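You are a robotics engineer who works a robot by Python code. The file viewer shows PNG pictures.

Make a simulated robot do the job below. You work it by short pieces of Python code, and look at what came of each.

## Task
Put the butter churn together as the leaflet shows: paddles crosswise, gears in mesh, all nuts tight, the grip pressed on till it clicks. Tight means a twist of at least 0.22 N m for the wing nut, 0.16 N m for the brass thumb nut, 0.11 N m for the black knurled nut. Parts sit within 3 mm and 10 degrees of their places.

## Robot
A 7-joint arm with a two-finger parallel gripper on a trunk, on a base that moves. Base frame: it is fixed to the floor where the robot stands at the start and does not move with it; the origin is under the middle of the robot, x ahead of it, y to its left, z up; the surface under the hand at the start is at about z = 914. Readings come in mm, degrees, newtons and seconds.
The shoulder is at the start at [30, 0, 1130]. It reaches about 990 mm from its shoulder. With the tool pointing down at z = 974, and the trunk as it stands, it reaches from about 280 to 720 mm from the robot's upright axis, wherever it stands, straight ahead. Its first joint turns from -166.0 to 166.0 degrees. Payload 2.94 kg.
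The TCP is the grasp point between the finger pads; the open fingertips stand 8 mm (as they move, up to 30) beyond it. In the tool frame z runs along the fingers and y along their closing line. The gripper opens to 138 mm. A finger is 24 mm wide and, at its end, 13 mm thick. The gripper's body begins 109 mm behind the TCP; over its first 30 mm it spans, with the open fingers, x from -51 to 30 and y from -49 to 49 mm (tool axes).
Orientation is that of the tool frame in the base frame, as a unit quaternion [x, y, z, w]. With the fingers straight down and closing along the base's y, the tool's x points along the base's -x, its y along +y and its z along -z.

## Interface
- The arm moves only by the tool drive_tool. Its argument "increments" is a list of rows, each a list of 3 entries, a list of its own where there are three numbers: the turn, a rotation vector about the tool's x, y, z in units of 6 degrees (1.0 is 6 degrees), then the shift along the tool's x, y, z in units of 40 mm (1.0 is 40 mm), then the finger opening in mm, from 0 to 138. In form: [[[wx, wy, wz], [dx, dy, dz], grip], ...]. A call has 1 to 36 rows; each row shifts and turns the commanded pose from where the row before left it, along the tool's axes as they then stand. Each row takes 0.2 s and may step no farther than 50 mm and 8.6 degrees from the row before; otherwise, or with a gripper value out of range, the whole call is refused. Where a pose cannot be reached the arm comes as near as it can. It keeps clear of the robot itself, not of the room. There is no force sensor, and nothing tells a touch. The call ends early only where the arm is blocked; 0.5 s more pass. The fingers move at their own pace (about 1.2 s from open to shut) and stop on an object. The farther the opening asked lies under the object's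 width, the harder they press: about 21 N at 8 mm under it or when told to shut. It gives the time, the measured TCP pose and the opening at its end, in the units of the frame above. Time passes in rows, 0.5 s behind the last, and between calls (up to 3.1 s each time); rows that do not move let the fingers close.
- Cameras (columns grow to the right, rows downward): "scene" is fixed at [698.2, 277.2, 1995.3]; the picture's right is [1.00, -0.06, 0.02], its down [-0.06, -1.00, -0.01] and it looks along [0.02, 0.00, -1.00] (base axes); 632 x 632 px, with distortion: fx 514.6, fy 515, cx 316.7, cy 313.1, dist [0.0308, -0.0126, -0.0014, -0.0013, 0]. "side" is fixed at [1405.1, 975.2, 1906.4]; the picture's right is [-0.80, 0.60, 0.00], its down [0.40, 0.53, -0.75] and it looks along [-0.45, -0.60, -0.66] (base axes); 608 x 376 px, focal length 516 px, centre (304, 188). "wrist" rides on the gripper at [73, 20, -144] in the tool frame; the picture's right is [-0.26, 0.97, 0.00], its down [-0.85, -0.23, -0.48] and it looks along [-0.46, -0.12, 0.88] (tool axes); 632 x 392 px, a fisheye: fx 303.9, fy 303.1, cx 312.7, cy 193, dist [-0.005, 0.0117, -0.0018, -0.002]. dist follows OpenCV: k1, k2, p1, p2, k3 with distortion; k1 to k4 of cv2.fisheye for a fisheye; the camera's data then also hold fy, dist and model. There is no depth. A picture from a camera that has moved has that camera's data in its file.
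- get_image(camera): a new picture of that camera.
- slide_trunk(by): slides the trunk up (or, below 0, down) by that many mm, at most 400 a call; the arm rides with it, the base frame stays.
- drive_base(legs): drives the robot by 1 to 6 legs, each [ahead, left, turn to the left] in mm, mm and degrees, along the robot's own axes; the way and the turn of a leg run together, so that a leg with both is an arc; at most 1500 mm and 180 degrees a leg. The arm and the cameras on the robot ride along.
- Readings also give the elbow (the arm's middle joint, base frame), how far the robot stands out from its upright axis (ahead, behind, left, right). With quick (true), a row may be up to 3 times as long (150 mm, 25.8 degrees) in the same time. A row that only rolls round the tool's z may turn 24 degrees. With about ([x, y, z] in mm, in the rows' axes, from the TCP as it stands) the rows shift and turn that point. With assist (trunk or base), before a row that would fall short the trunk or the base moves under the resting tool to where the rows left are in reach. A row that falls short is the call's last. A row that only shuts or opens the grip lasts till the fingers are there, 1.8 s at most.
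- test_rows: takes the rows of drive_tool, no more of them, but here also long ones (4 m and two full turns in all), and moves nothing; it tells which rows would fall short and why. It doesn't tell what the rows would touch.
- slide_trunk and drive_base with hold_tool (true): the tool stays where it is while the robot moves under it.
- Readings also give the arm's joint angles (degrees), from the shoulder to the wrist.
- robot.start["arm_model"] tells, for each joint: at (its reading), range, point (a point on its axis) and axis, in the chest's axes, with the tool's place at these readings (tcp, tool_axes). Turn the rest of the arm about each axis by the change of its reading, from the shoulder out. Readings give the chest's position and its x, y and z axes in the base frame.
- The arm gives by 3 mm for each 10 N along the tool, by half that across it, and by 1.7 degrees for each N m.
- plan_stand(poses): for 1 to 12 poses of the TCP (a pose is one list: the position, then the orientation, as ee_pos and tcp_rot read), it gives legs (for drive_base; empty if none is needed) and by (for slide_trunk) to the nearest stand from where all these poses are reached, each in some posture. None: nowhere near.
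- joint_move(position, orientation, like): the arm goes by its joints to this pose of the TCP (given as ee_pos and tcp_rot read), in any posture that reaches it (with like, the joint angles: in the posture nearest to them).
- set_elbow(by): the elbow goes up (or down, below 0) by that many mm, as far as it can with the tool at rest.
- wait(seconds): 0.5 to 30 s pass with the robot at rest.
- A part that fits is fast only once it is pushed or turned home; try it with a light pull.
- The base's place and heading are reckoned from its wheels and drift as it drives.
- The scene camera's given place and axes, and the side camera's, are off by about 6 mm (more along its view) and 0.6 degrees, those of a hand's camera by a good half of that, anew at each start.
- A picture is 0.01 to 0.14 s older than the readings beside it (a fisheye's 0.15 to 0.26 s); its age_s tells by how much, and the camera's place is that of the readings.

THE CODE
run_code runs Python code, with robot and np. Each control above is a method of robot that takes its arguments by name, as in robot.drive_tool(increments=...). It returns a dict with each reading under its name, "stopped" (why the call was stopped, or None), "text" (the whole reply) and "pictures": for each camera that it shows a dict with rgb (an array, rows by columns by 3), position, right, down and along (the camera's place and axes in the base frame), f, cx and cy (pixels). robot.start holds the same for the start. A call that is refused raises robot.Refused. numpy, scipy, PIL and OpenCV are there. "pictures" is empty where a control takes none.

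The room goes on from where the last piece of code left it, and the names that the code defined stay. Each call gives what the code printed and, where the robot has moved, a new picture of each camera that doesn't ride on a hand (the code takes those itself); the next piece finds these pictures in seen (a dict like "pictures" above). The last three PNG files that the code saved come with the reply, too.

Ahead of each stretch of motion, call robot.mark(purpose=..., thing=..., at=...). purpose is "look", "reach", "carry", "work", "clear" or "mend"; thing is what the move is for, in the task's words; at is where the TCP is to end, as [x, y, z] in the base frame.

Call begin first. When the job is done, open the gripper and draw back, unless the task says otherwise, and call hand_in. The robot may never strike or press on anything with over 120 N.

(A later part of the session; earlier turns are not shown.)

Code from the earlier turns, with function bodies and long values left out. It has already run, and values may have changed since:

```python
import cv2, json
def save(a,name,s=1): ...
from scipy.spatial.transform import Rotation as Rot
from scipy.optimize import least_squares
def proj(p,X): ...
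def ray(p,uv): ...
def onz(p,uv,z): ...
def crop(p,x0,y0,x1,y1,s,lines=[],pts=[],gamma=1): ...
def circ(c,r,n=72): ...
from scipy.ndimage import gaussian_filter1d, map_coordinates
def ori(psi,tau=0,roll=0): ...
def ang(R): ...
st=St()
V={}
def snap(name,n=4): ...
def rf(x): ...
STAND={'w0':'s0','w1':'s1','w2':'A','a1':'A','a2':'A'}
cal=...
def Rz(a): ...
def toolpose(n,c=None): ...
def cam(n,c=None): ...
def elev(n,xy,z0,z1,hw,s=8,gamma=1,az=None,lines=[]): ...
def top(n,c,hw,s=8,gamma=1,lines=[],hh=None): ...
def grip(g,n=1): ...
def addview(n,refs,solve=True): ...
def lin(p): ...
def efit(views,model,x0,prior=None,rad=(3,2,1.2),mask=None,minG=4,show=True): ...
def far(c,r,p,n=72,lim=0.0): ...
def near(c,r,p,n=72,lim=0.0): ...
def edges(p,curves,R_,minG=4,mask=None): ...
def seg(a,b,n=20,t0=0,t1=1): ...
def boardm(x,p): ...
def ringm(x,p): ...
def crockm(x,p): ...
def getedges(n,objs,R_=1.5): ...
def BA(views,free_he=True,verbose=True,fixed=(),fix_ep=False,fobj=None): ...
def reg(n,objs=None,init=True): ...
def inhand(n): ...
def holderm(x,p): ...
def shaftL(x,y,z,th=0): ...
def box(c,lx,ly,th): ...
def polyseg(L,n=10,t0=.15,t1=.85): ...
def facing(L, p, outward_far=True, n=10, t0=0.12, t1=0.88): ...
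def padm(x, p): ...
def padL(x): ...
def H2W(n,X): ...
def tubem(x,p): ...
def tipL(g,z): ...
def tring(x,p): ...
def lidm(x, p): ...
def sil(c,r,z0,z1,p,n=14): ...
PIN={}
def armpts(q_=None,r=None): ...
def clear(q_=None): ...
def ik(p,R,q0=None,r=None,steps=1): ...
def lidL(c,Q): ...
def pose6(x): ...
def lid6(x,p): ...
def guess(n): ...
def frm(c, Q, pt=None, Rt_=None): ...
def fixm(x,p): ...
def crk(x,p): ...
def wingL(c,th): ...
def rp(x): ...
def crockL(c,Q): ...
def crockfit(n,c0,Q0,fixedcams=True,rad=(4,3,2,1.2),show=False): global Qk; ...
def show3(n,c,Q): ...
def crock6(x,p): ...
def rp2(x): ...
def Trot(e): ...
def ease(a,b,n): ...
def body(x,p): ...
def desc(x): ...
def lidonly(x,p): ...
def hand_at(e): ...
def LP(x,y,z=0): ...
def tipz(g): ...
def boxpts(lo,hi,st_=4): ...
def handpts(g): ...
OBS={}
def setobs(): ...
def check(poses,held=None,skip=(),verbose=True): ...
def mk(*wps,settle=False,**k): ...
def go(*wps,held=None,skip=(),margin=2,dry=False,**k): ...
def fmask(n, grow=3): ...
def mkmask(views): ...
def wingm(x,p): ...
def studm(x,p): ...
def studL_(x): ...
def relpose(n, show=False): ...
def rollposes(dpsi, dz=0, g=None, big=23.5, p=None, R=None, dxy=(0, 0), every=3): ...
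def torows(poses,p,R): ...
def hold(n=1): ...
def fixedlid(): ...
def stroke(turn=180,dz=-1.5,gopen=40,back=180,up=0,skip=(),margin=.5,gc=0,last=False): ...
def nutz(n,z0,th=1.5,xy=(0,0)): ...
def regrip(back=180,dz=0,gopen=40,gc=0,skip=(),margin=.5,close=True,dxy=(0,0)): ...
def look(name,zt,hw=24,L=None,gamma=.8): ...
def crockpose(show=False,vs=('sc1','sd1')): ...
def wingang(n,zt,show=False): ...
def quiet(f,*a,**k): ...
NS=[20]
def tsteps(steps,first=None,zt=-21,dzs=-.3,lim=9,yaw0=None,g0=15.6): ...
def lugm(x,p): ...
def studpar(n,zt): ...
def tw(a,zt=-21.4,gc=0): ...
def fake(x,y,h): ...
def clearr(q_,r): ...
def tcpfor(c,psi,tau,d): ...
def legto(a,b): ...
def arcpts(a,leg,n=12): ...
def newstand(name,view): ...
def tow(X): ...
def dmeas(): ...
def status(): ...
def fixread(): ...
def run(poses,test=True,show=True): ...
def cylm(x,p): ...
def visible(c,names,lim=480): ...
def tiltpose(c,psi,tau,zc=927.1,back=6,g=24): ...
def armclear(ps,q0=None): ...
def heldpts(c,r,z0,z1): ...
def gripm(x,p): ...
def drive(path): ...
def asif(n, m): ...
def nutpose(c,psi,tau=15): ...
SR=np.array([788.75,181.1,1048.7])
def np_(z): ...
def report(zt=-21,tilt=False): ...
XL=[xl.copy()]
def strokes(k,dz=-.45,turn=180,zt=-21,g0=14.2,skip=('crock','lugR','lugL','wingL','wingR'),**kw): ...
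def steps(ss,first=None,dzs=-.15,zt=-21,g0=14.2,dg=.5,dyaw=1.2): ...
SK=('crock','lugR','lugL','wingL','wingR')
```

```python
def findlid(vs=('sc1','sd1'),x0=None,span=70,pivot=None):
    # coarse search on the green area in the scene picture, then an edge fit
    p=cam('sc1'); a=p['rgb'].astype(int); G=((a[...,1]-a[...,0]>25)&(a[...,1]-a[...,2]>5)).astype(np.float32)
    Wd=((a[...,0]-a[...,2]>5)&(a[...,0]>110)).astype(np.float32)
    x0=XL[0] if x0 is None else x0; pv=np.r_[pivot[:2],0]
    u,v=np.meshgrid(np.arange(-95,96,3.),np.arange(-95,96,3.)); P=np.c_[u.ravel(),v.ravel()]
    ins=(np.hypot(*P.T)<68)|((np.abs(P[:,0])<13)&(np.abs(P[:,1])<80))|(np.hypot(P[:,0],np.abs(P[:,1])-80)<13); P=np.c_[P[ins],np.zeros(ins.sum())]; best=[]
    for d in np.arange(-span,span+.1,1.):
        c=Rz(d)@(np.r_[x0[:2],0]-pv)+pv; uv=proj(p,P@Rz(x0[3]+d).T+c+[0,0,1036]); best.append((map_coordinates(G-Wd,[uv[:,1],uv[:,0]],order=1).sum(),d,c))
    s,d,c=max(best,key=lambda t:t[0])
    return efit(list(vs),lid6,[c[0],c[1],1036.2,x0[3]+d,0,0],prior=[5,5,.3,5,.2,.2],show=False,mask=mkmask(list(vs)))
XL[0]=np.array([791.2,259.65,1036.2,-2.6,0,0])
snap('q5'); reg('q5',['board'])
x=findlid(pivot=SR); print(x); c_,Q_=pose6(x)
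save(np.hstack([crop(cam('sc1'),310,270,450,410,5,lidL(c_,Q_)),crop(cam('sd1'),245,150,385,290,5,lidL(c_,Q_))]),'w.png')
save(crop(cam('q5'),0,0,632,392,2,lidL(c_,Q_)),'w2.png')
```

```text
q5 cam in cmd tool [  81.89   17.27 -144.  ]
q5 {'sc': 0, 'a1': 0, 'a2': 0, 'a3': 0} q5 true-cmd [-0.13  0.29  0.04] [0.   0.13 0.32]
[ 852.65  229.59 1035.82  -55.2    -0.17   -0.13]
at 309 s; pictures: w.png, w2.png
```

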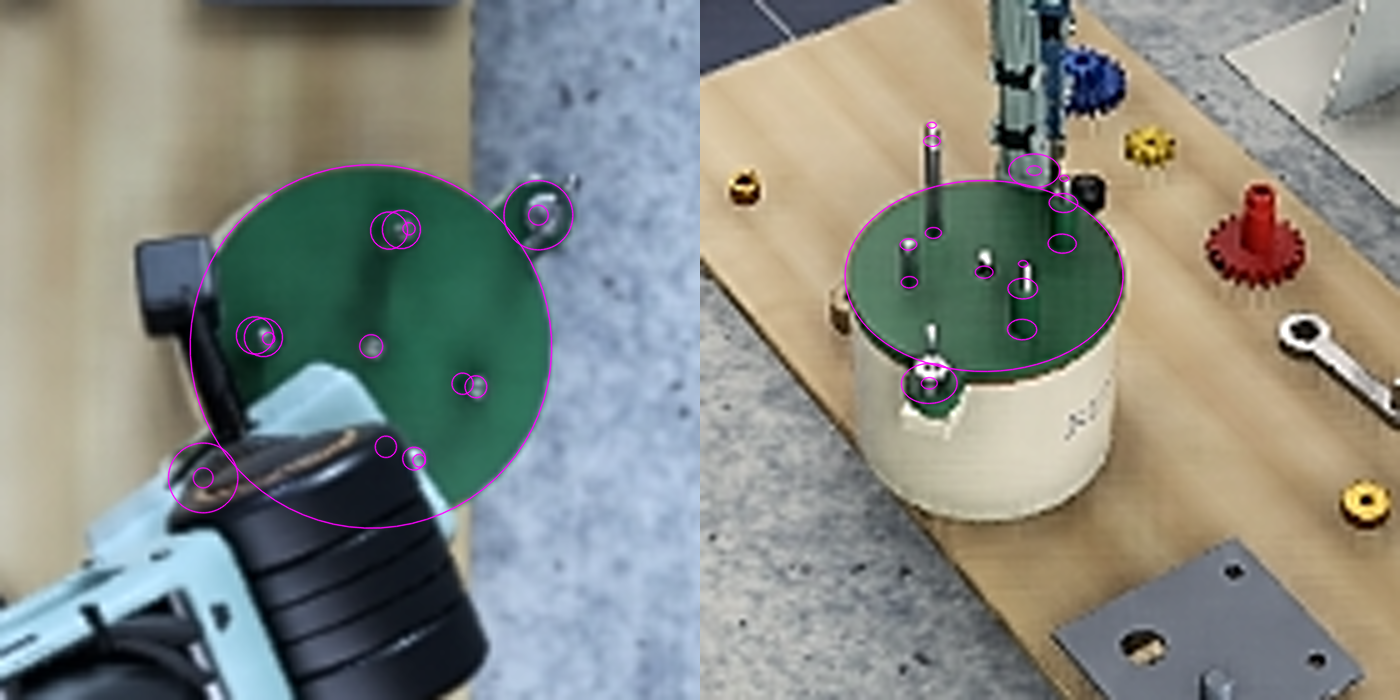

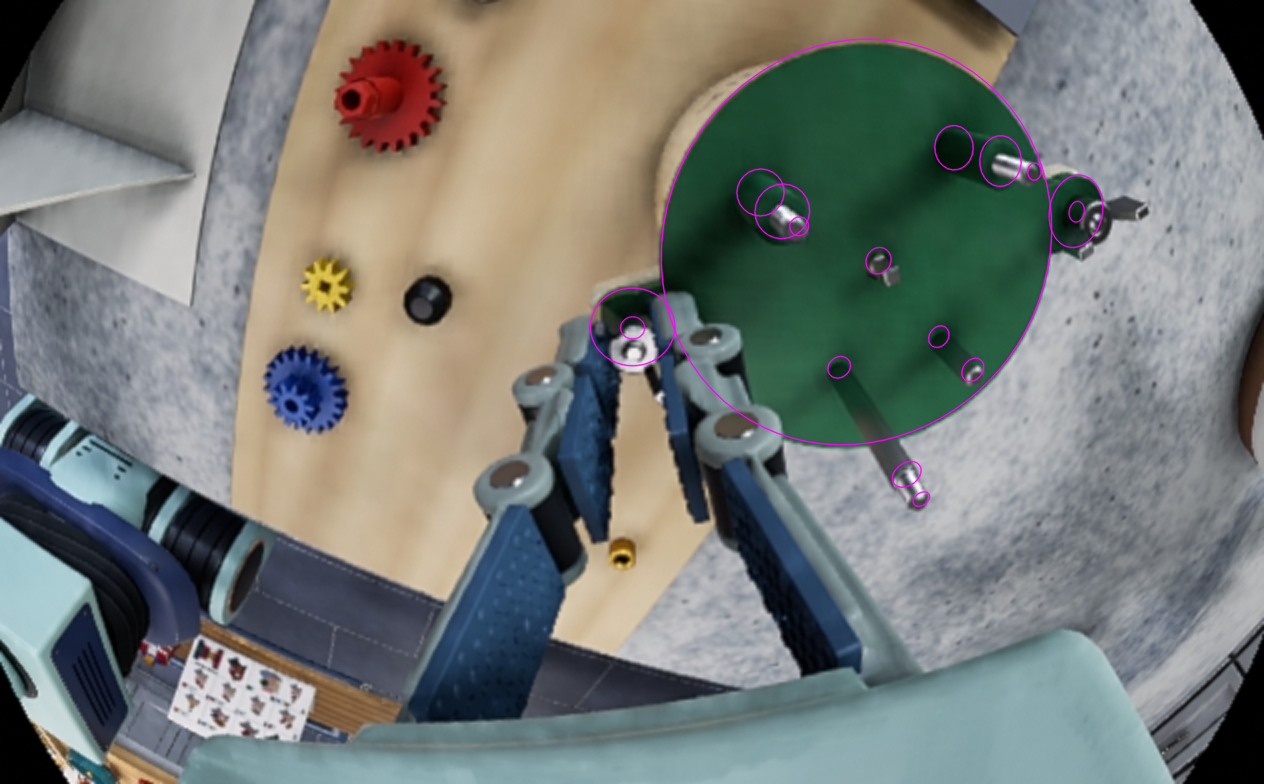

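```python
LC=np.array([852.65,229.6,1036.2]); LT=-55.2; setobs(); OBS.update(wingL=(*LP(0,80)[:2],17.5,1058),wingR=(*LP(0,-80)[:2],17.5,1058))
def relrot(n1,n2,show=True):
    # small motion of the hand between two pictures, from features on the board and the counter
    p=cam(n1); g1=cv2.cvtColor(V[n1]['rgb'],cv2.COLOR_RGB2GRAY); g2=cv2.cvtColor(V[n2]['rgb'],cv2.COLOR_RGB2GRAY)
    m=~(fmask(n1,10)|fmask(n2,10)); m[300:]=False; yy,xx=np.mgrid[:392,:632]; m&=np.hypot(xx-313,yy-193)<315
    cv=np.zeros(m.shape,np.uint8)
    X=np.vstack([circ(LP(0,0,z),100,24) for z in(-110,0,70)]); cv2.fillConvexPoly(cv,cv2.convexHull(np.round(proj(p,X)).astype(np.int32)),1); m&=cv==0
    u1=cv2.goodFeaturesToTrack(g1,500,.003,6,mask=m.astype(np.uint8)); u2,ok,_=cv2.calcOpticalFlowPyrLK(g1,g2,u1,None,winSize=(15,15),maxLevel=2,criteria=(3,50,.001))
    u1=u1[ok[:,0]>0,0].astype(float); u2=u2[ok[:,0]>0,0].astype(float); X=onz(p,u1,920); k=(ray(p,u1)[:,2]<-.3)&(X[:,0]>590)&(X[:,1]>-80)&(X[:,0]<1100)&(X[:,1]<780); X=X[k]; u2=u2[k]; t0=V[n1]['cmd'][0]
    def res(x):
        Q=Rot.from_rotvec(np.radians(x[3:])).as_matrix(); return np.r_[(proj(p,(X-t0-x[:3])@Q+t0)-u2).ravel(),x[:3]*.05,x[3:5]*.5]
    o=least_squares(res,np.zeros(6),loss='cauchy',f_scale=.15)
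    if show: print('hand moved',o.x[:3],'turned',o.x[3:],len(X),'pts, mad',np.median(np.abs(o.fun)).round(3))
    return o.x
robot.mark(purpose='clear',thing='wing nut',at=(st.p+[0,0,58]).tolist())
grip(36,2)
snap('q6'); STAND['q6']=st.stand; cal['d']['q6']=cal['d']['q5']; relrot('q5','q6')
pP=np.r_[LP(-30,32)[:2],1070.5]; print(pP)
W=[(st.p+[0,0,52],None,36,22),((805,228,1130),ori(-15),36),(pP+[-6,-4,52],ori(30),36),(pP+[0,0,30],ori(35),32,25)]
armclear(mk(*W)); go(*W,skip=('crock','lugR','wingR','studR'),dry=True)
```

```text
t 309.9 cmd [ 788.45  181.2  1068.5 ] [-58.  -0.   0.] | meas-cmd [-0.19  0.38 -0.8 ] [-0.06 -0.1   0.02] gap 35.6 q [12.3, 47.2, -48.7, 84.0, 37.0, 65.7, 77.8] up 3.0
q6 cam in cmd tool [  79.26   16.57 -143.6 ]
hand moved [ 1.41 -3.09 -0.87] turned [-0.42 -0.2  -4.98] 105 pts, mad 0.223
[ 861.81  272.5  1070.5 ]
arm axis to leaflet 181.0 max reach 694 end q [ 32.  62. -29.  38.  26.  85.   2.]
clearance: postL 11.7@16, pstudL 13.0@16, pstudR 15.4@5, postR 18.1@1, tall 20.6@11, wingL 22.3@16 of 16
every row is in reach
at 310 s; pictures: scene, side
```

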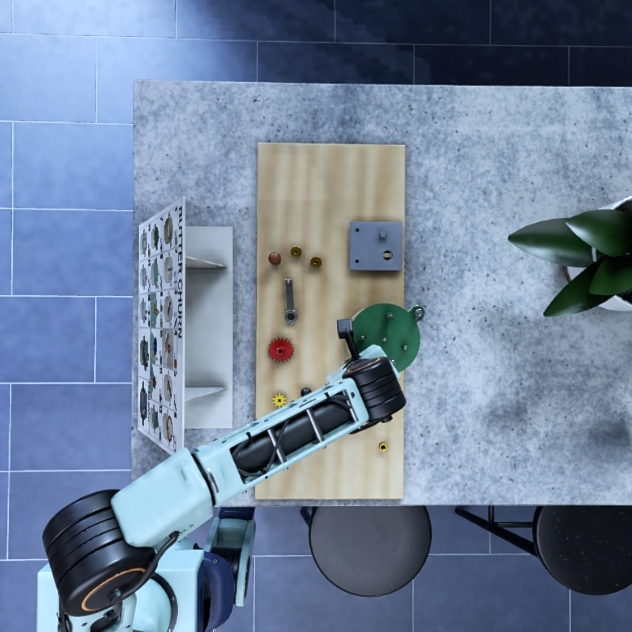

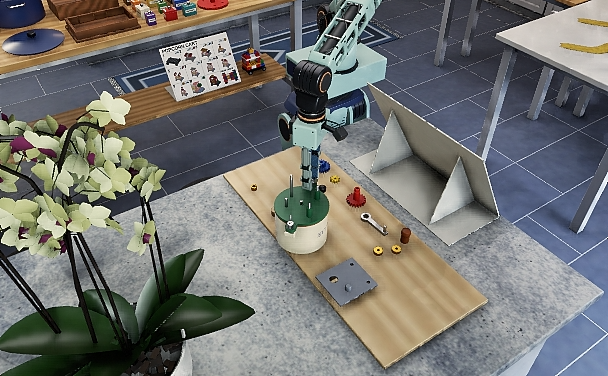

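```python
reg('q6',['board']); quiet(fixedlid)
x=efit(['q6','sc1','sd1'],lid6,[852.65,229.6,1036.1,-55.2,0,0],prior=[5,5,1,5,.2,.2],mask=mkmask(['q6','sc1','sd1']),show=False,rad=(4,3,2,1.2)); print(x)
def setlid(x):
    global LC,LT
    LC=np.array(x[:3]); LT=x[3]; XL[0]=np.array(x); setobs(); OBS.update(wingL=(*LP(0,80)[:2],17.5,1058),wingR=(*LP(0,-80)[:2],17.5,1058))
setlid(x); pP=np.r_[LP(-30,32)[:2],1070.5]; psi=LT+90
W=[(st.p+[0,0,52],None,36,22),((805,228,1132),ori(-15),36),(pP+[-6,-4,54],ori(psi-5),36),(pP+[0,0,32],ori(psi),36,25)]
robot.mark(purpose='mend',thing='crock',at=pP.tolist())
go(*W,skip=('crock','lugR','wingR','studR'),settle=True,margin=8)
snap('q7'); reg('q7',['board']); x=efit(['q6','q7','sc1'],lid6,x,prior=[5,5,1,5,.2,.2],mask=mkmask(['q6','q7','sc1']),show=False); print(x); setlid(x)
save(crop(cam('q7'),130,0,532,260,3,lidL(*pose6(x))),'w.png')
```

```text
q6 {'sc': 118, 'a1': 55, 'a2': 50, 'a3': 63} q6 true-cmd [ 0.43 -1.08 -0.47] [-0.05 -0.2  -0.07]
[ 853.03  229.33 1036.27  -55.08   -0.05   -0.01]
clearance: postL 14.4@17, pstudL 15.0@17, pstudR 16.0@5, postR 17.7@1, tall 21.1@1, wingL 23.5@17 of 18
t 313.8 cmd [ 862.1   272.25 1102.5 ] [34.92 -0.    0.  ] | meas-cmd [ 0.45  1.22 -1.  ] [-0.29  0.15  0.17] gap 35.6 q [33.5, 62.4, -27.3, 35.4, 24.0, 85.8, 3.0] up 3.0
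q7 cam in cmd tool [  74.17   26.35 -143.3 ]
q7 {'sc': 201, 'a1': 105, 'a2': 68, 'a3': 68} q7 true-cmd [0.36 0.18 0.02] [ 0.04  0.08 -0.14]
[ 852.88  229.51 1036.6   -55.      0.26   -0.03]
at 314 s; pictures: scene, side, w.png
```

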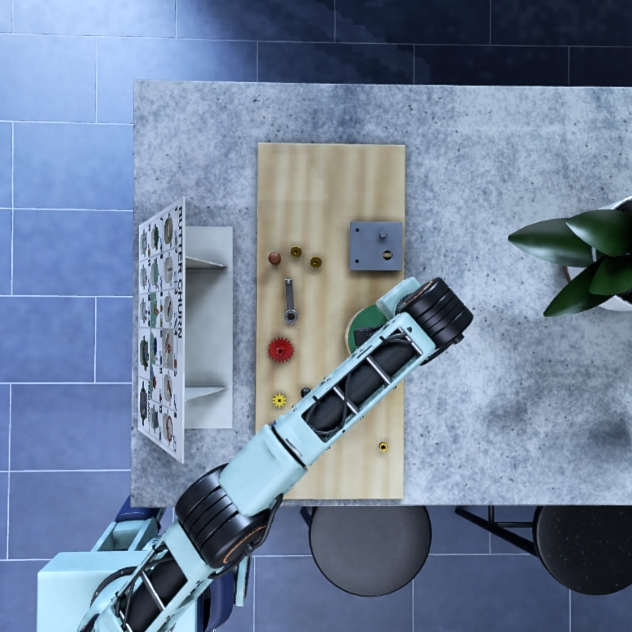

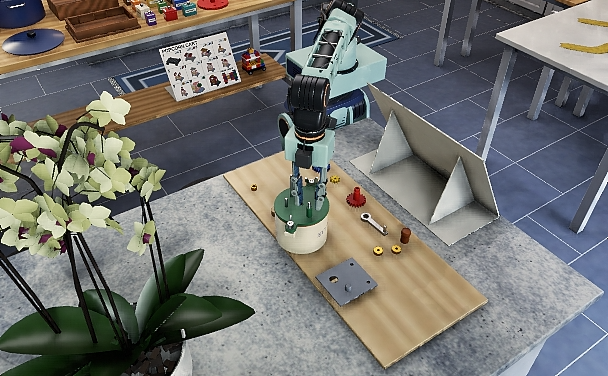

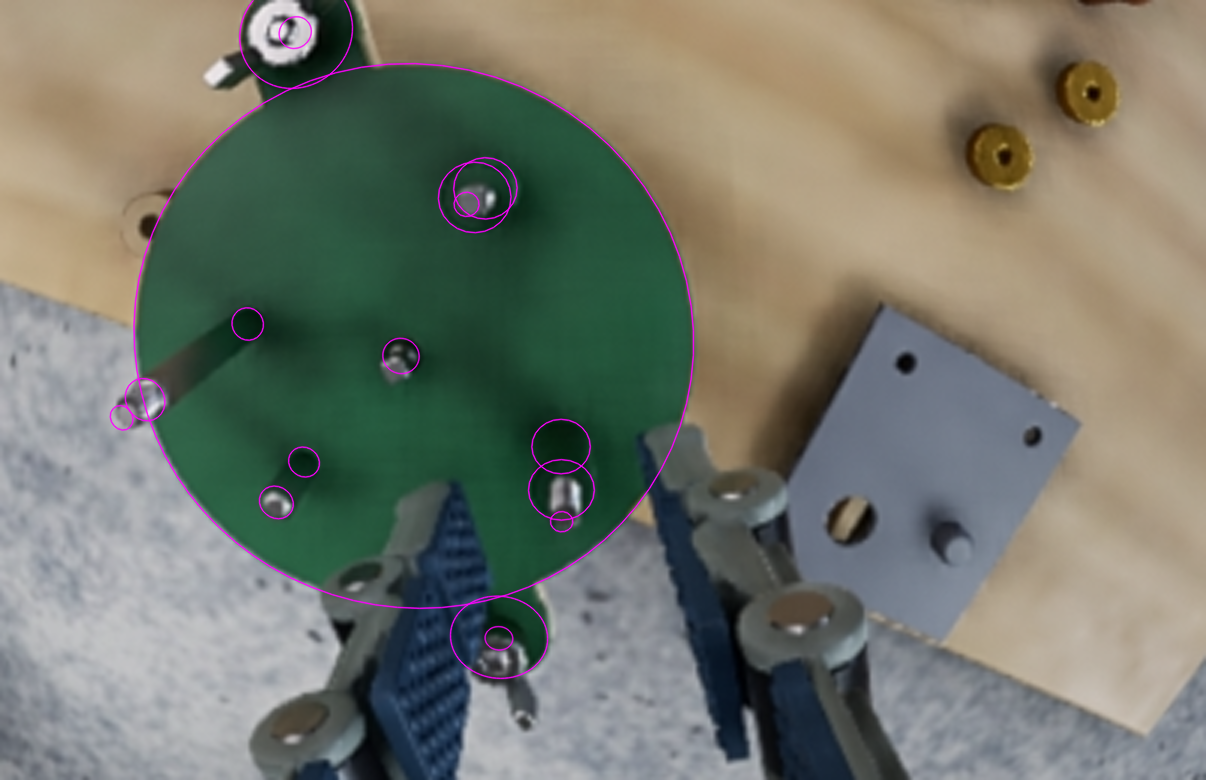

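```python
pP=np.r_[LP(-30.3,32.3)[:2]-[.3,.2],1070.5]
go((pP+[0,0,10],None,32,22),(pP,None,32,12),skip=('postL','pstudL'),margin=2)
grip(0)
f=frm(np.r_[LC[:2],0],np.eye(3)); dth=60.; cE=np.array([801,260.5,0]); c0=np.r_[LC[:2],0]
icr=np.linalg.solve((np.eye(3)-Rz(dth))[:2,:2],(cE-Rz(dth)@c0)[:2]); icr=np.r_[icr,0]; print(icr)
ps=[(*f(Rz(a)@(c0-icr)+icr+[0,0,.4],Rz(a)),0) for a in ease(0,dth,14)]; ps+=[ps[-1]]
run(ps); quiet(fixedlid); x=findlid(pivot=icr,x0=np.r_[cE[:2],1036.3,LT+dth,0,0],span=25); print(x); c_,Q_=pose6(x)
save(np.hstack([crop(cam('sc1'),290,260,430,400,5,lidL(c_,Q_)),crop(cam('sd1'),260,150,400,290,5,lidL(c_,Q_))]),'w.png')
```

```text
clearance: crock 3.9@3, shaft 16.3@2, short 18.1@3, wingL 18.2@3, lugL 22.5@3, studL 33.1@2 of 3
t 314.8 cmd [ 861.65  272.66 1070.5 ] [34.92 -0.    0.  ] | meas-cmd [-0.21  0.41 -0.1 ] [-0.32  0.26  0.17] gap 31.5 q [32.6, 63.1, -26.9, 39.6, 24.0, 81.3, 2.3] up 3.0
t 315.5 cmd [ 861.65  272.66 1070.5 ] [34.92 -0.    0.  ] | meas-cmd [-0.51  0.71 -0.3 ] [-0.32  0.26  0.17] gap 13.3 q [32.7, 63.1, -26.9, 39.6, 24.0, 81.3, 2.3] up 3.0
[800.1  200.08   0.  ]
t 318.7 cmd [ 768.02  289.67 1070.9 ] [94.92 -0.    0.  ] | meas-cmd [ 0.8  -0.32 -1.6 ] [ 0.25 -0.07  0.01] gap 13.6 q [24.0, 50.3, -20.0, 63.1, 16.3, 68.9, -50.9] up 3.0
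[ 801.02  259.03 1036.15    2.41    0.15   -0.15]
at 319 s; pictures: scene, side, w.png
```

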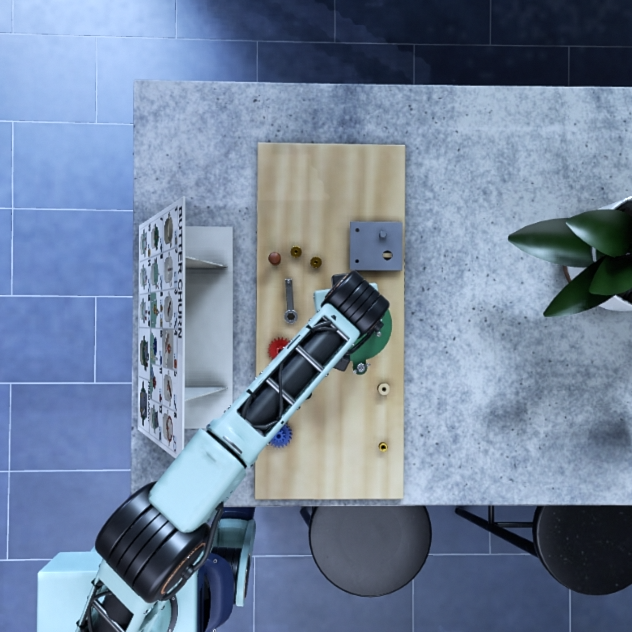

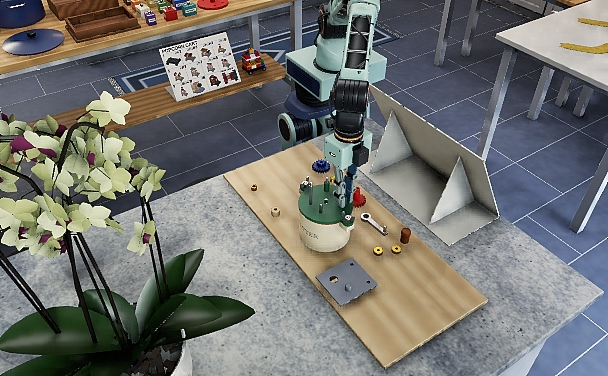

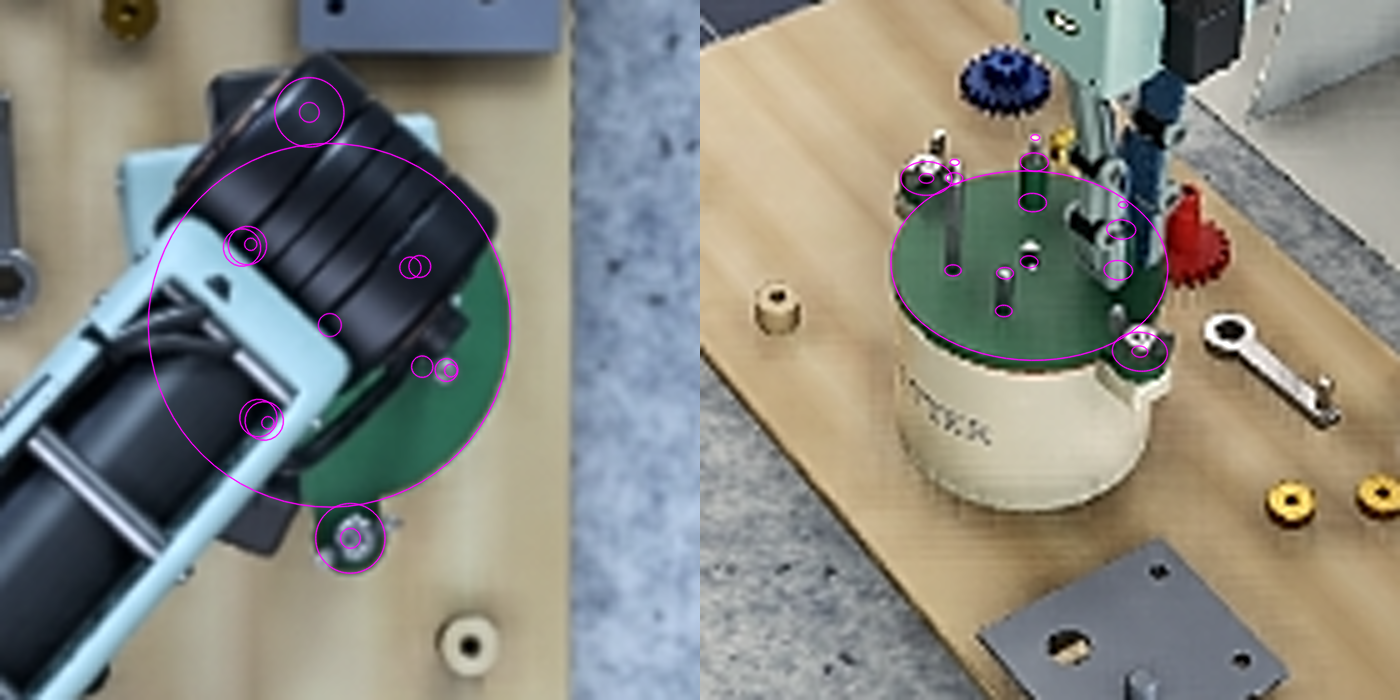

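```python
setlid(np.array([801,260,1036.3,4,0,0]))
robot.mark(purpose='clear',thing='crock',at=(st.p+[0,0,48]).tolist())
grip(32)
pN=LP(0,80); 
W=[(st.p+[0,0,47],None,32,22),((pN[0]-3,pN[1]-6,1118),ori(88),32,25),((pN[0],pN[1],1100),ori(87),32,20)]
robot.mark(purpose='reach',thing='wing nut',at=[pN[0],pN[1],1068])
go(*W,skip=('crock',),settle=True,margin=4)
snap('q8'); reg('q8',['board']); quiet(fixedlid)
x=efit(['q8','sc1','sd1'],lid6,XL[0],prior=[5,5,1,5,.2,.2],mask=mkmask(['q8','sc1','sd1']),show=False,rad=(4,3,2,1.2)); print(x); setlid(x)
xw=efit(['q8'],wingm,[*LP(0,80.7)[:2],1046.6,-76.5+LT+1.5,7.3,3.3,10.3],prior=[3,3,.05,8,.3,.3,.3],rad=(2.5,1.5,1.2),show=False); print(xw)
save(np.hstack([crop(cam('q8'),130,0,432,200,3,lidL(*pose6(x))),top('q8',xw[:3],25,12,gamma=.8,lines=wingL(xw[:3],xw[3]))]),'w.png')
```

```text
t 319.5 cmd [ 768.02  289.67 1070.9 ] [94.92 -0.    0.  ] | meas-cmd [-0.5  -0.82 -1.3 ] [-0.32 -0.18  0.09] gap 32.3 q [23.9, 50.4, -20.1, 62.7, 16.1, 69.6, -50.7] up 3.0
clearance: postL 8.2@1, pstudL 10.4@4, wingL 12.2@8, shaft 17.1@1, short 23.2@1, studL 24.4@8 of 9
t 321.7 cmd [ 795.42  339.81 1100.  ] [87. -0.  0.] | meas-cmd [-0.36 -0.62 -2.1 ] [ 0.    0.16 -0.01] gap 32.3 q [28.5, 64.1, -19.8, 30.6, 17.9, 86.9, -38.5] up 3.0
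q8 cam in cmd tool [  67.82   25.3  -144.3 ]
q8 {'sc': 226, 'a1': 82, 'a2': 66, 'a3': 94} q8 true-cmd [-0.03 -0.42 -0.52] [-0.07  0.15 -0.  ]
[ 800.41  259.45 1036.51    3.01   -0.      0.36]
[ 797.21  340.84 1046.6   -73.03    7.32    3.42   10.21]
at 322 s; pictures: scene, side, w.png
```

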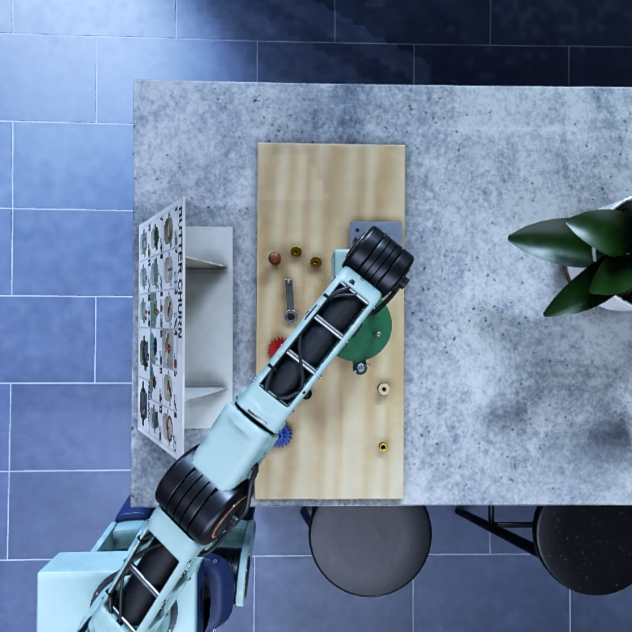

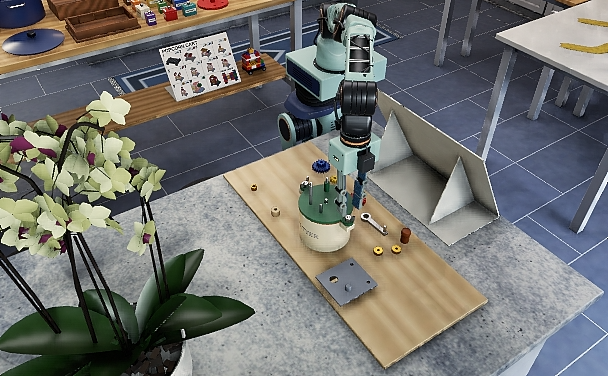

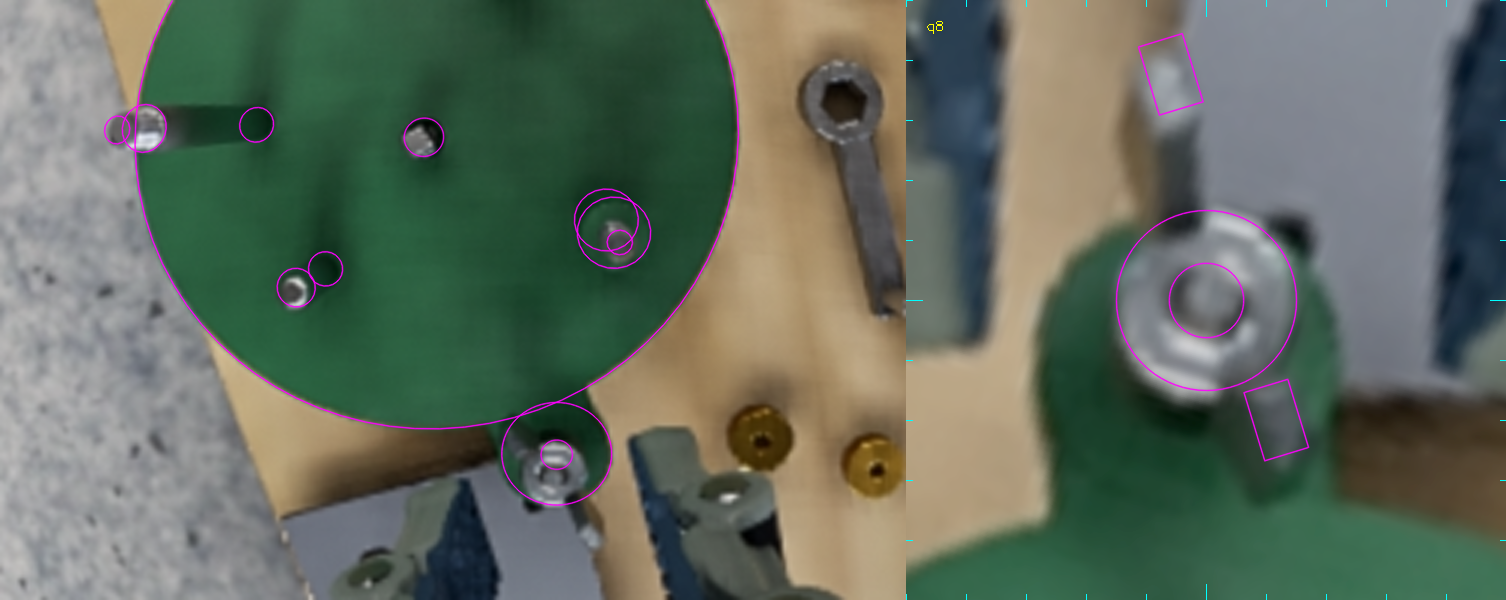

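```python
pN=np.array([797.05,340.8,1068.8])
go((pN+[0,0,10],ori(86),32,20),(pN,ori(86),32,10),skip=('wingL','studL'),margin=.5)
robot.mark(purpose='work',thing='wing nut',at=pN.tolist())
grip(0)
def twist(n,a,pivot,zt=-21,dyaw=2.0,g0=14.2,dg=1.5,L=None,lagmax=None):
    ims=[]; y0=XL[0][3]
    for i in range(n):
        b=rollposes(-a,0,0); run(b+[b[-1]],show=False)
        NS[0]+=1; nm='n%d'%NS[0]; ims.append(quiet(look,nm,zt,24,L)); quiet(fixedlid); x=findlid(pivot=pivot,span=a+4); XL[0]=x; d,r_=dmeas()
        print(nm,'psi %.0f'%ang(st.R)[0],'gap',st.last['finger_gap'],'lid',x[[0,1,3]],'meas-cmd',d,r_,'j7',st.last['joint angles'][6])
        if y0-x[3]>dyaw or st.last['finger_gap']>g0+dg: print('stop'); break
    save(np.hstack(ims[-3:]),'w.png')
twist(8,10,pN)
```

```text
clearance: crock 2.8@4, lugL 2.8@4, postL 32.8@1, pstudL 36.3@1, short 41.6@4, shaft 65.7@3 of 4
t 322.8 cmd [ 797.05  340.8  1068.8 ] [86. -0.  0.] | meas-cmd [-0.69 -0.61 -1.9 ] [0.01 0.16 0.1 ] gap 32.3 q [28.1, 65.1, -19.6, 34.1, 18.0, 82.7, -38.1] up 3.0
t 323.7 cmd [ 797.05  340.8  1068.8 ] [86. -0.  0.] | meas-cmd [-0.49 -0.51 -2.  ] [-0.16  0.01  0.51] gap 14.9 q [28.0, 65.0, -19.6, 34.3, 17.9, 82.5, -38.5] up 3.0
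n55 psi 76 gap 14.9 lid [790.8  258.18  -6.14] meas-cmd [ 1.11 -1.71 -1.6 ] [-0.11 -0.23  0.59] j7 -29.2
stop
at 324 s; pictures: scene, side, w.png
```

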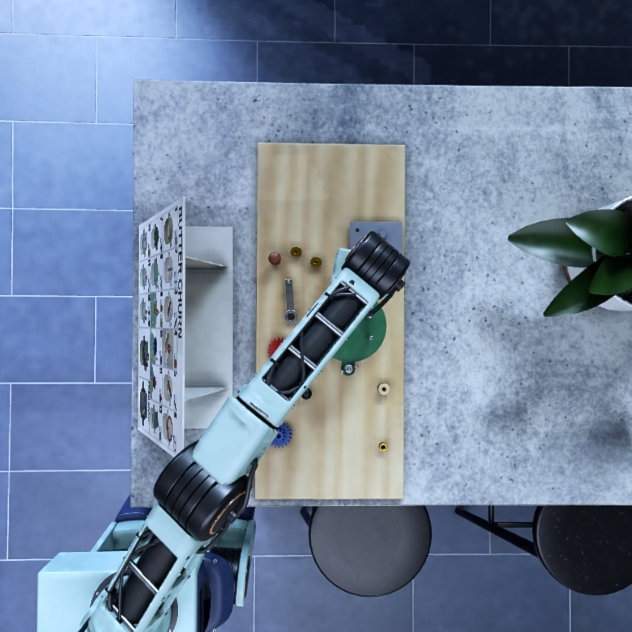

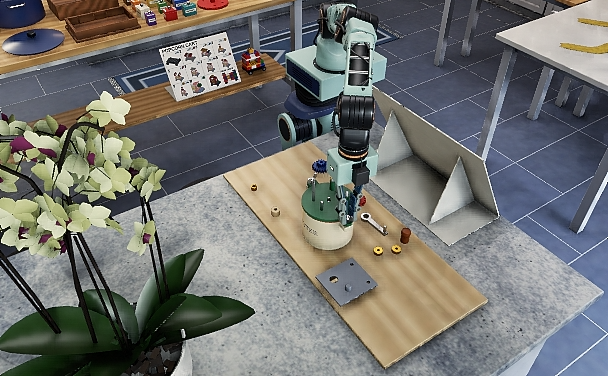

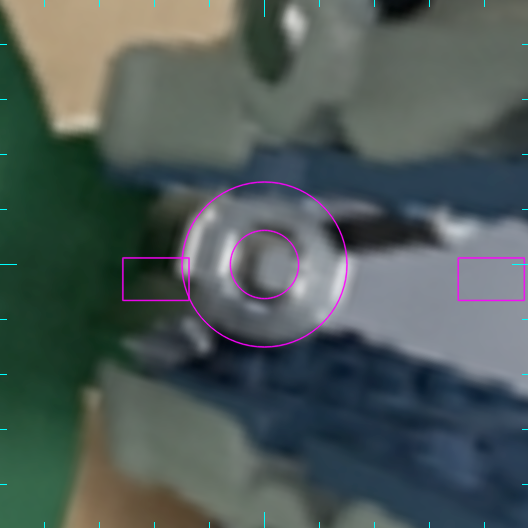

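```python
good=[n for n in ['a1','a2','a3','a4','a7','a8','a9','b1','c1','d1','e0','e3','f2','m1','m2','m3','m4','n1','n4','n5','n7','o1','q1','q2','q3','q4','q6','q7','q8'] if n in STAND]
def gallery(c,z0,z1,hw,s,k=5,gamma=.7,lim=420):
    vs=visible(c,good,lim); info=[]
    for n in vs:
        d=np.array(c)-cam(n)['position']; info.append((n,int(np.linalg.norm(d)),int(np.degrees(np.arccos(-d[2]/np.linalg.norm(d))))))
    print(info); ob=[n for n,d,a in info if a>22][:k]
    return np.hstack([elev(n,c[:2],z0,z1,hw,s,gamma=gamma) for n in ob]+[np.zeros((int((z1-z0)*s),int(2*hw*s),3),np.uint8)]*(k-len(ob)))
a=gallery([855,2.3,932],905,955,16,10); b=gallery([646,111,932],905,955,20,8)
save(a,'w.png'); save(b,'w2.png')
```

```text
[('a4', 268, 35), ('a3', 294, 32), ('q4', 326, 30), ('a2', 327, 23), ('q3', 347, 41), ('q2', 374, 37), ('q6', 382, 43), ('a9', 387, 54), ('q7', 399, 38), ('a8', 399, 51), ('a7', 404, 27)]
[('a9', 295, 40), ('a8', 312, 37), ('q6', 332, 33), ('b1', 361, 31), ('a1', 401, 7), ('n1', 405, 35)]
at 324 s; pictures: w.png, w2.png
```

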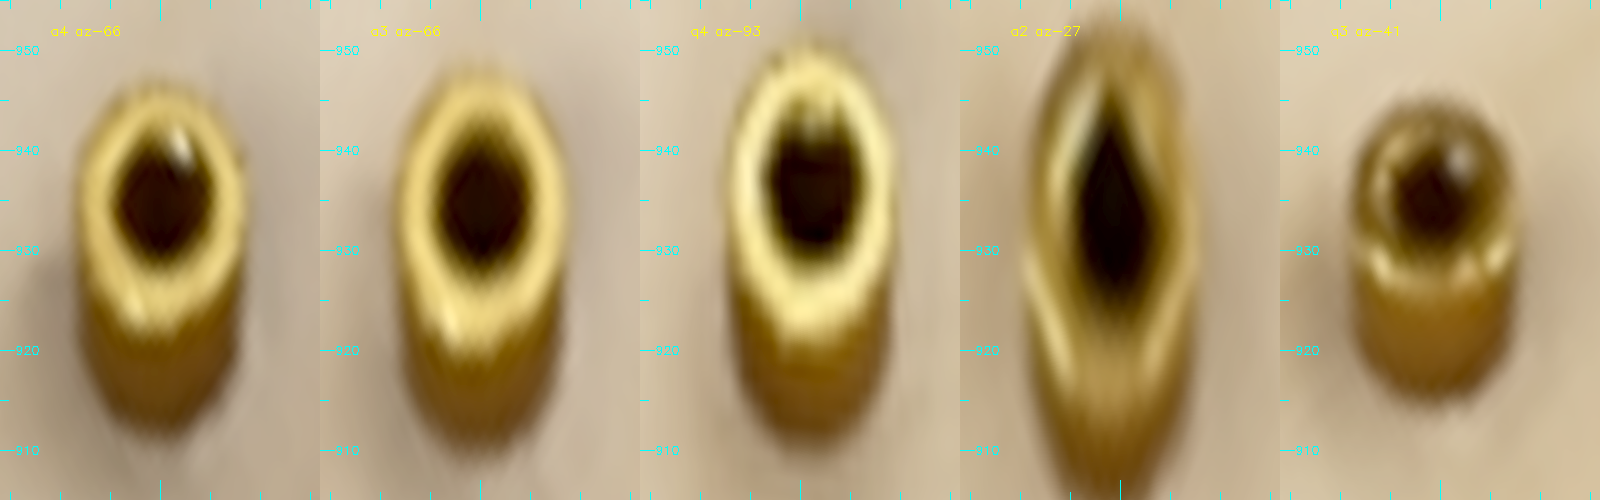

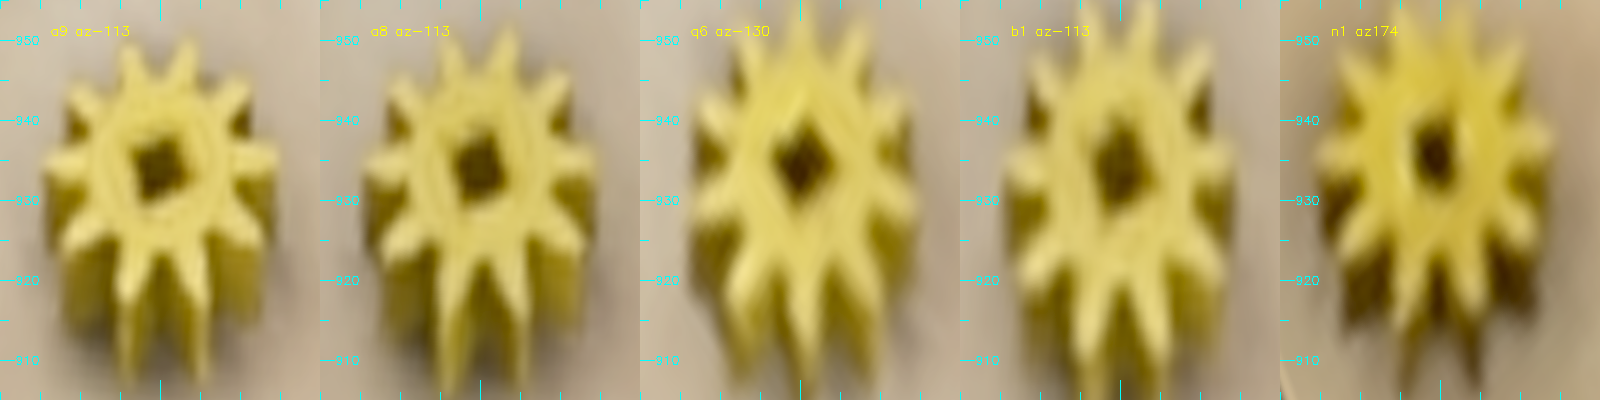

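```python
setlid(XL[0])
robot.mark(purpose='clear',thing='wing nut',at=(st.p+[0,0,45]).tolist())
grip(32)
BU=np.array([855,2.4,935.4])
W=[(st.p+[0,0,45],None,32,22),((803,300,1162),ori(82),32),((828,205,1168),ori(90),32),((850,40,1070),ori(100),32),((BU[0],BU[1],992),ori(100),32,32)]
armclear(mk(*W))
robot.mark(purpose='reach',thing='brass bush',at=[BU[0],BU[1],957])
go(*W,skip=('crock','lugL','wingL','studL'),settle=True,margin=8)
snap('r1'); reg('r1',['board']); quiet(fixedlid)
xb=efit(['r1','a4','q4','sc1'],tubem,[*BU,8.3,4.8],prior=[3,3,2,1,1],show=False); print(xb)
x=efit(['r1','sc1','sd1'],lid6,XL[0],prior=[5,5,1,5,.2,.2],mask=mkmask(['r1','sc1','sd1']),show=False,rad=(4,3,2,1.2)); print(x); setlid(x)
save(np.hstack([top('r1',xb[:3],15,20,gamma=.8,lines=[circ(xb[:3],xb[3]),circ(xb[:3],xb[4])]),crop(cam('sc1'),290,265,410,385,5,lidL(*pose6(x)))]),'w.png')
```

```text
t 325.1 cmd [ 797.05  340.8  1068.8 ] [76. -0.  0.] | meas-cmd [-0.39 -0.61 -0.9 ] [0.11 0.23 0.26] gap 31.6 q [27.7, 65.1, -20.7, 34.3, 19.0, 82.7, -28.5] up 3.0
arm axis to leaflet 162.0 max reach 704 end q [ 49.  39. -19.  98.  17.  45. -88.]
clearance: bush 27.1@15, tall 29.8@6, pstudL 32.7@3, postL 35.1@1, board 36.8@15, short 43.6@1 of 16
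t 328.4 cmd [855.    2.4 992. ] [100.  -0.   0.] | meas-cmd [-0.22 -1.04  0.  ] [-0.19  0.31 -0.11] gap 31.6 q [48.7, 39.8, -18.6, 97.6, 16.5, 45.7, -87.9] up 3.0
r1 cam in cmd tool [  66.53   25.24 -144.3 ]
r1 {'sc': 121, 'a1': 86, 'a2': 76, 'a3': 36} r1 true-cmd [0.39 0.02 1.02] [-0.21  0.27 -0.06]
[854.17   3.93 937.08   7.24   4.89]
[ 790.61  258.02 1035.56   -6.42    0.26   -0.13]
at 328 s; pictures: scene, side, w.png
```

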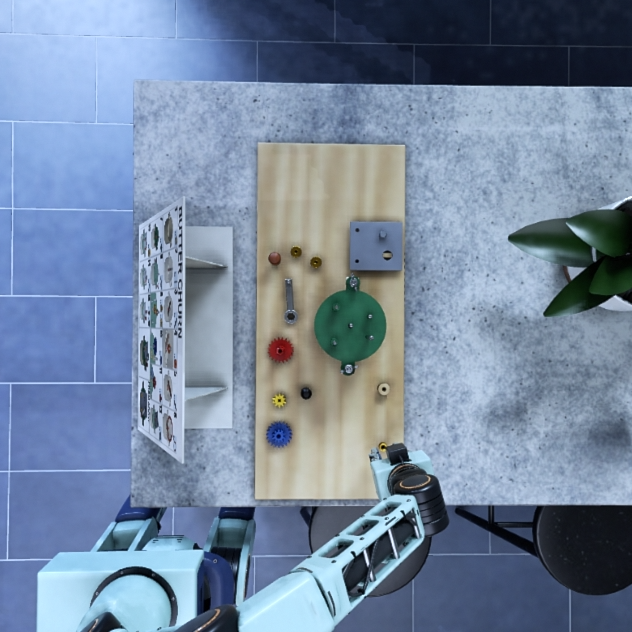

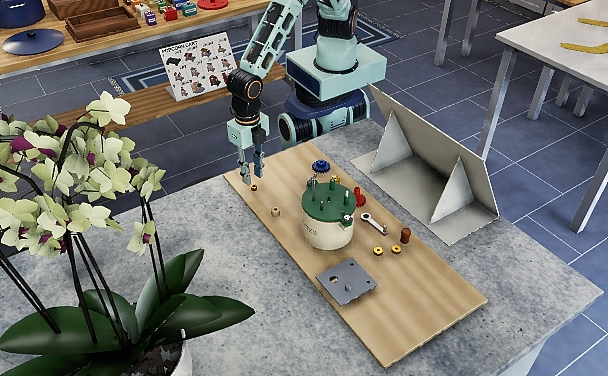

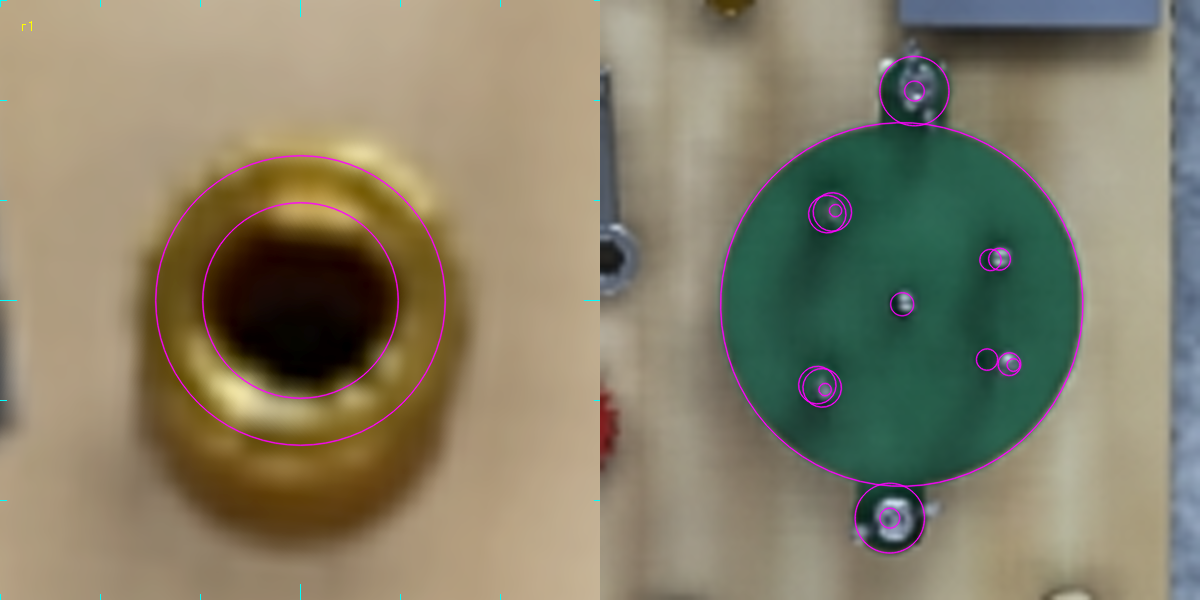

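```python
def bushm(x,p,zb=925.4):
    return sil(x[:2],x[3],zb+1,zb+x[2]-1,p,8)+[near([x[0],x[1],zb+.3],x[3]-.2,p,48,.3),far([x[0],x[1],zb+x[2]-.3],x[3]-.2,p,48,.3)]
xb=efit(['r1','a4','q4','q3','a9'],bushm,[854.4,3.6,10.5,8.2],prior=[3,3,2,1]); 
xb1=efit(['r1'],bushm,xb,prior=[3,3,.05,.05],show=False); print(xb1)
off=np.array([.35,0,.8]); pg=np.r_[xb1[:2],925.4+2.3+29]-off
go((pg+[0,0,12],None,30,24),(pg,None,30,12),skip=('bush',),margin=.3)
grip(0)
snap('r2'); reg('r2',['board']); xb2=efit(['r2'],bushm,xb1,prior=[3,3,.05,.05],show=False); t_,R_=toolpose('r2'); buT=R_.T@(np.r_[xb2[:2],925.4]-t_); print(xb2,buT)
save(top('r2',[*xb2[:2],925.4+xb2[2]],18,18,gamma=.8,lines=[circ([*xb2[:2],925.4+xb2[2]],xb2[3]),circ([*xb2[:2],925.4],xb2[3])]),'w.png')
```

```text
v0 c0 n8 med 0.01 mad 0.20;  v0 c1 n8 med 0.05 mad 0.14;  v0 c2 n20 med 0.07 mad 0.07;  v0 c3 n20 med 0.04 mad 0.19;  v1 c0 n5 med -0.33 mad 0.33;  v1 c1 n3 med -0.29 mad 0.29;  v1 c2 n19 med 0.06 mad 0.18;  v1 c3 n13 med -0.42 mad 0.42;  v2 c0 n5 med -0.07 mad 0.07;  v2 c1 n6 med 0.14 mad 0.14;  v2 c2 n20 med -0.20 mad 0.20;  v2 c3 n7 med -0.30 mad 0.30;  v3 c0 n6 med -0.00 mad 0.31;  v3 c1 n8 med -0.23 mad 0.23;  v3 c2 n20 med 0.12 mad 0.19;  v3 c3 n15 med 0.83 mad 0.83;  v4 c0 n8 med -0.32 mad 0.32;  v4 c1 n8 med -0.05 mad 0.06;  v4 c2 n20 med 0.07 mad 0.19;  v4 c3 n11 med 0.70 mad 0.70;
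fit [854.25   3.4   10.75   8.51] +- [0.04 0.04 0.16 0.03]
[854.18   3.33  10.75   8.52]
clearance: board 0.7@4, holder 91.7@4, wingR 116.8@4, lugR 123.6@4, studR 131.9@4, black 145.2@4 of 4
t 329.4 cmd [853.83   3.33 955.9 ] [100.  -0.   0.] | meas-cmd [-1.06 -0.48  0.3 ] [-0.19  0.31 -0.11] gap 29.8 q [48.5, 43.6, -18.5, 98.1, 19.1, 41.8, -89.6] up 3.0
t 330.2 cmd [853.83   3.33 955.9 ] [100.  -0.   0.] | meas-cmd [-1.36 -0.48  0.2 ] [-0.19  0.31 -0.11] gap 16.4 q [48.5, 43.5, -18.5, 98.2, 19.1, 41.7, -89.7] up 3.0
r2 cam in cmd tool [  67.01   26.17 -144.1 ]
r2 {'sc': 103, 'a1': 77, 'a2': 63, 'a3': 33} r2 true-cmd [-0.71 -0.41 -0.09] [-0.18  0.21 -0.09]
[853.06   3.45  10.76   8.53] [-0.61 -0.15 30.41]
at 330 s; pictures: scene, side, w.png
```

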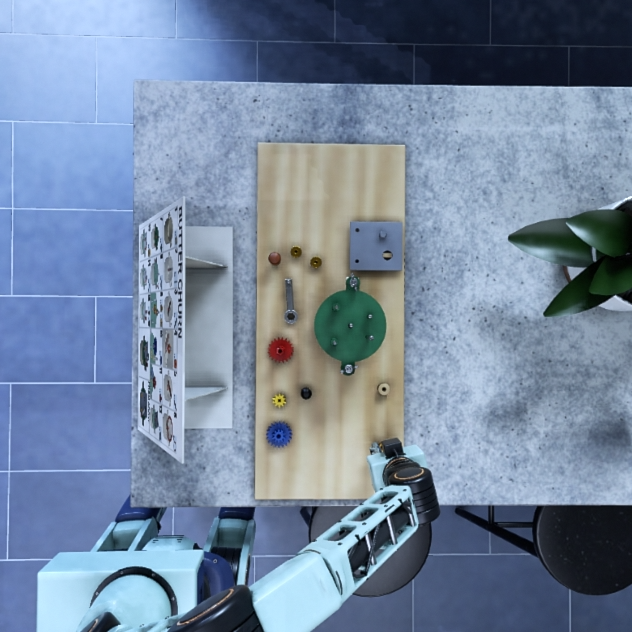

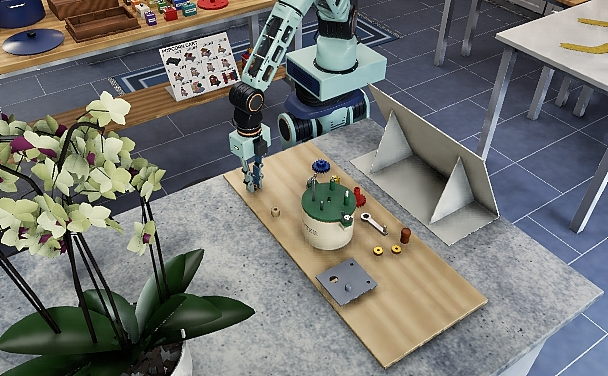

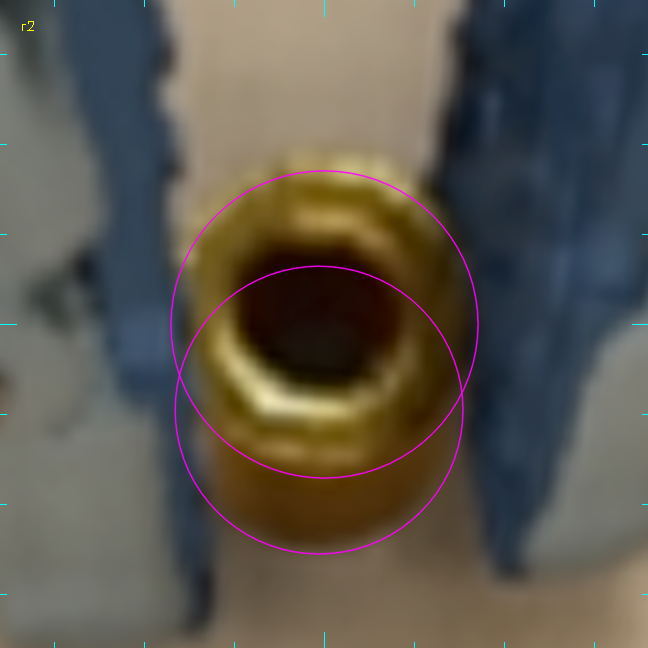

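```python
buT=np.array([-.8,-.1,30.4]); del OBS['bush']
H=circ(buT,8.5,12); Rh=ori(114); tp=LP(*PIN['tall']); ph_=np.r_[tp[:2],1127]-Rh@buT
W=[(st.p+[0,0,30],None,0,30),((845,110,1110),ori(108),0),(ph_+[3,-25,4],Rh,0),(ph_,Rh,0,22)]
robot.mark(purpose='carry',thing='brass bush',at=[tp[0],tp[1],1068])
go(*W,held=H,skip=('board',),settle=True,margin=10)
snap('r3'); reg('r3',['board'])
x=efit(['r3','sc1','sd1'],lid6,[*XL[0][:2],1036.3,*XL[0][3:]],prior=[5,5,1,5,.2,.2],mask=mkmask(['r3','sc1','sd1']),show=False); print(x); setlid(x)
save(crop(cam('r3'),230,60,460,230,6,lidL(*pose6(x))),'w.png')
```

```text
clearance: tall 21.9@11, wingR 48.9@7, pstudR 62.9@11, studR 63.9@7, lugR 69.9@7, short 70.3@11 of 12
t 332.7 cmd [ 821.59  234.87 1157.4 ] [114.  -0.   0.] | meas-cmd [-1.4  -0.15 -1.  ] [-0.06 -0.1  -0.1 ] gap 16.4 q [33.5, 44.7, -15.6, 57.7, 11.0, 78.8, -73.6] up 3.0
r3 cam in cmd tool [  65.75   24.34 -143.5 ]
r3 {'sc': 177, 'a1': 57, 'a2': 67, 'a3': 96} r3 true-cmd [-0.03 -2.07 -0.18] [-0.08 -0.16 -0.25]
[ 790.23  258.12 1036.65   -6.52   -0.03    0.23]
at 333 s; pictures: scene, side, w.png
```

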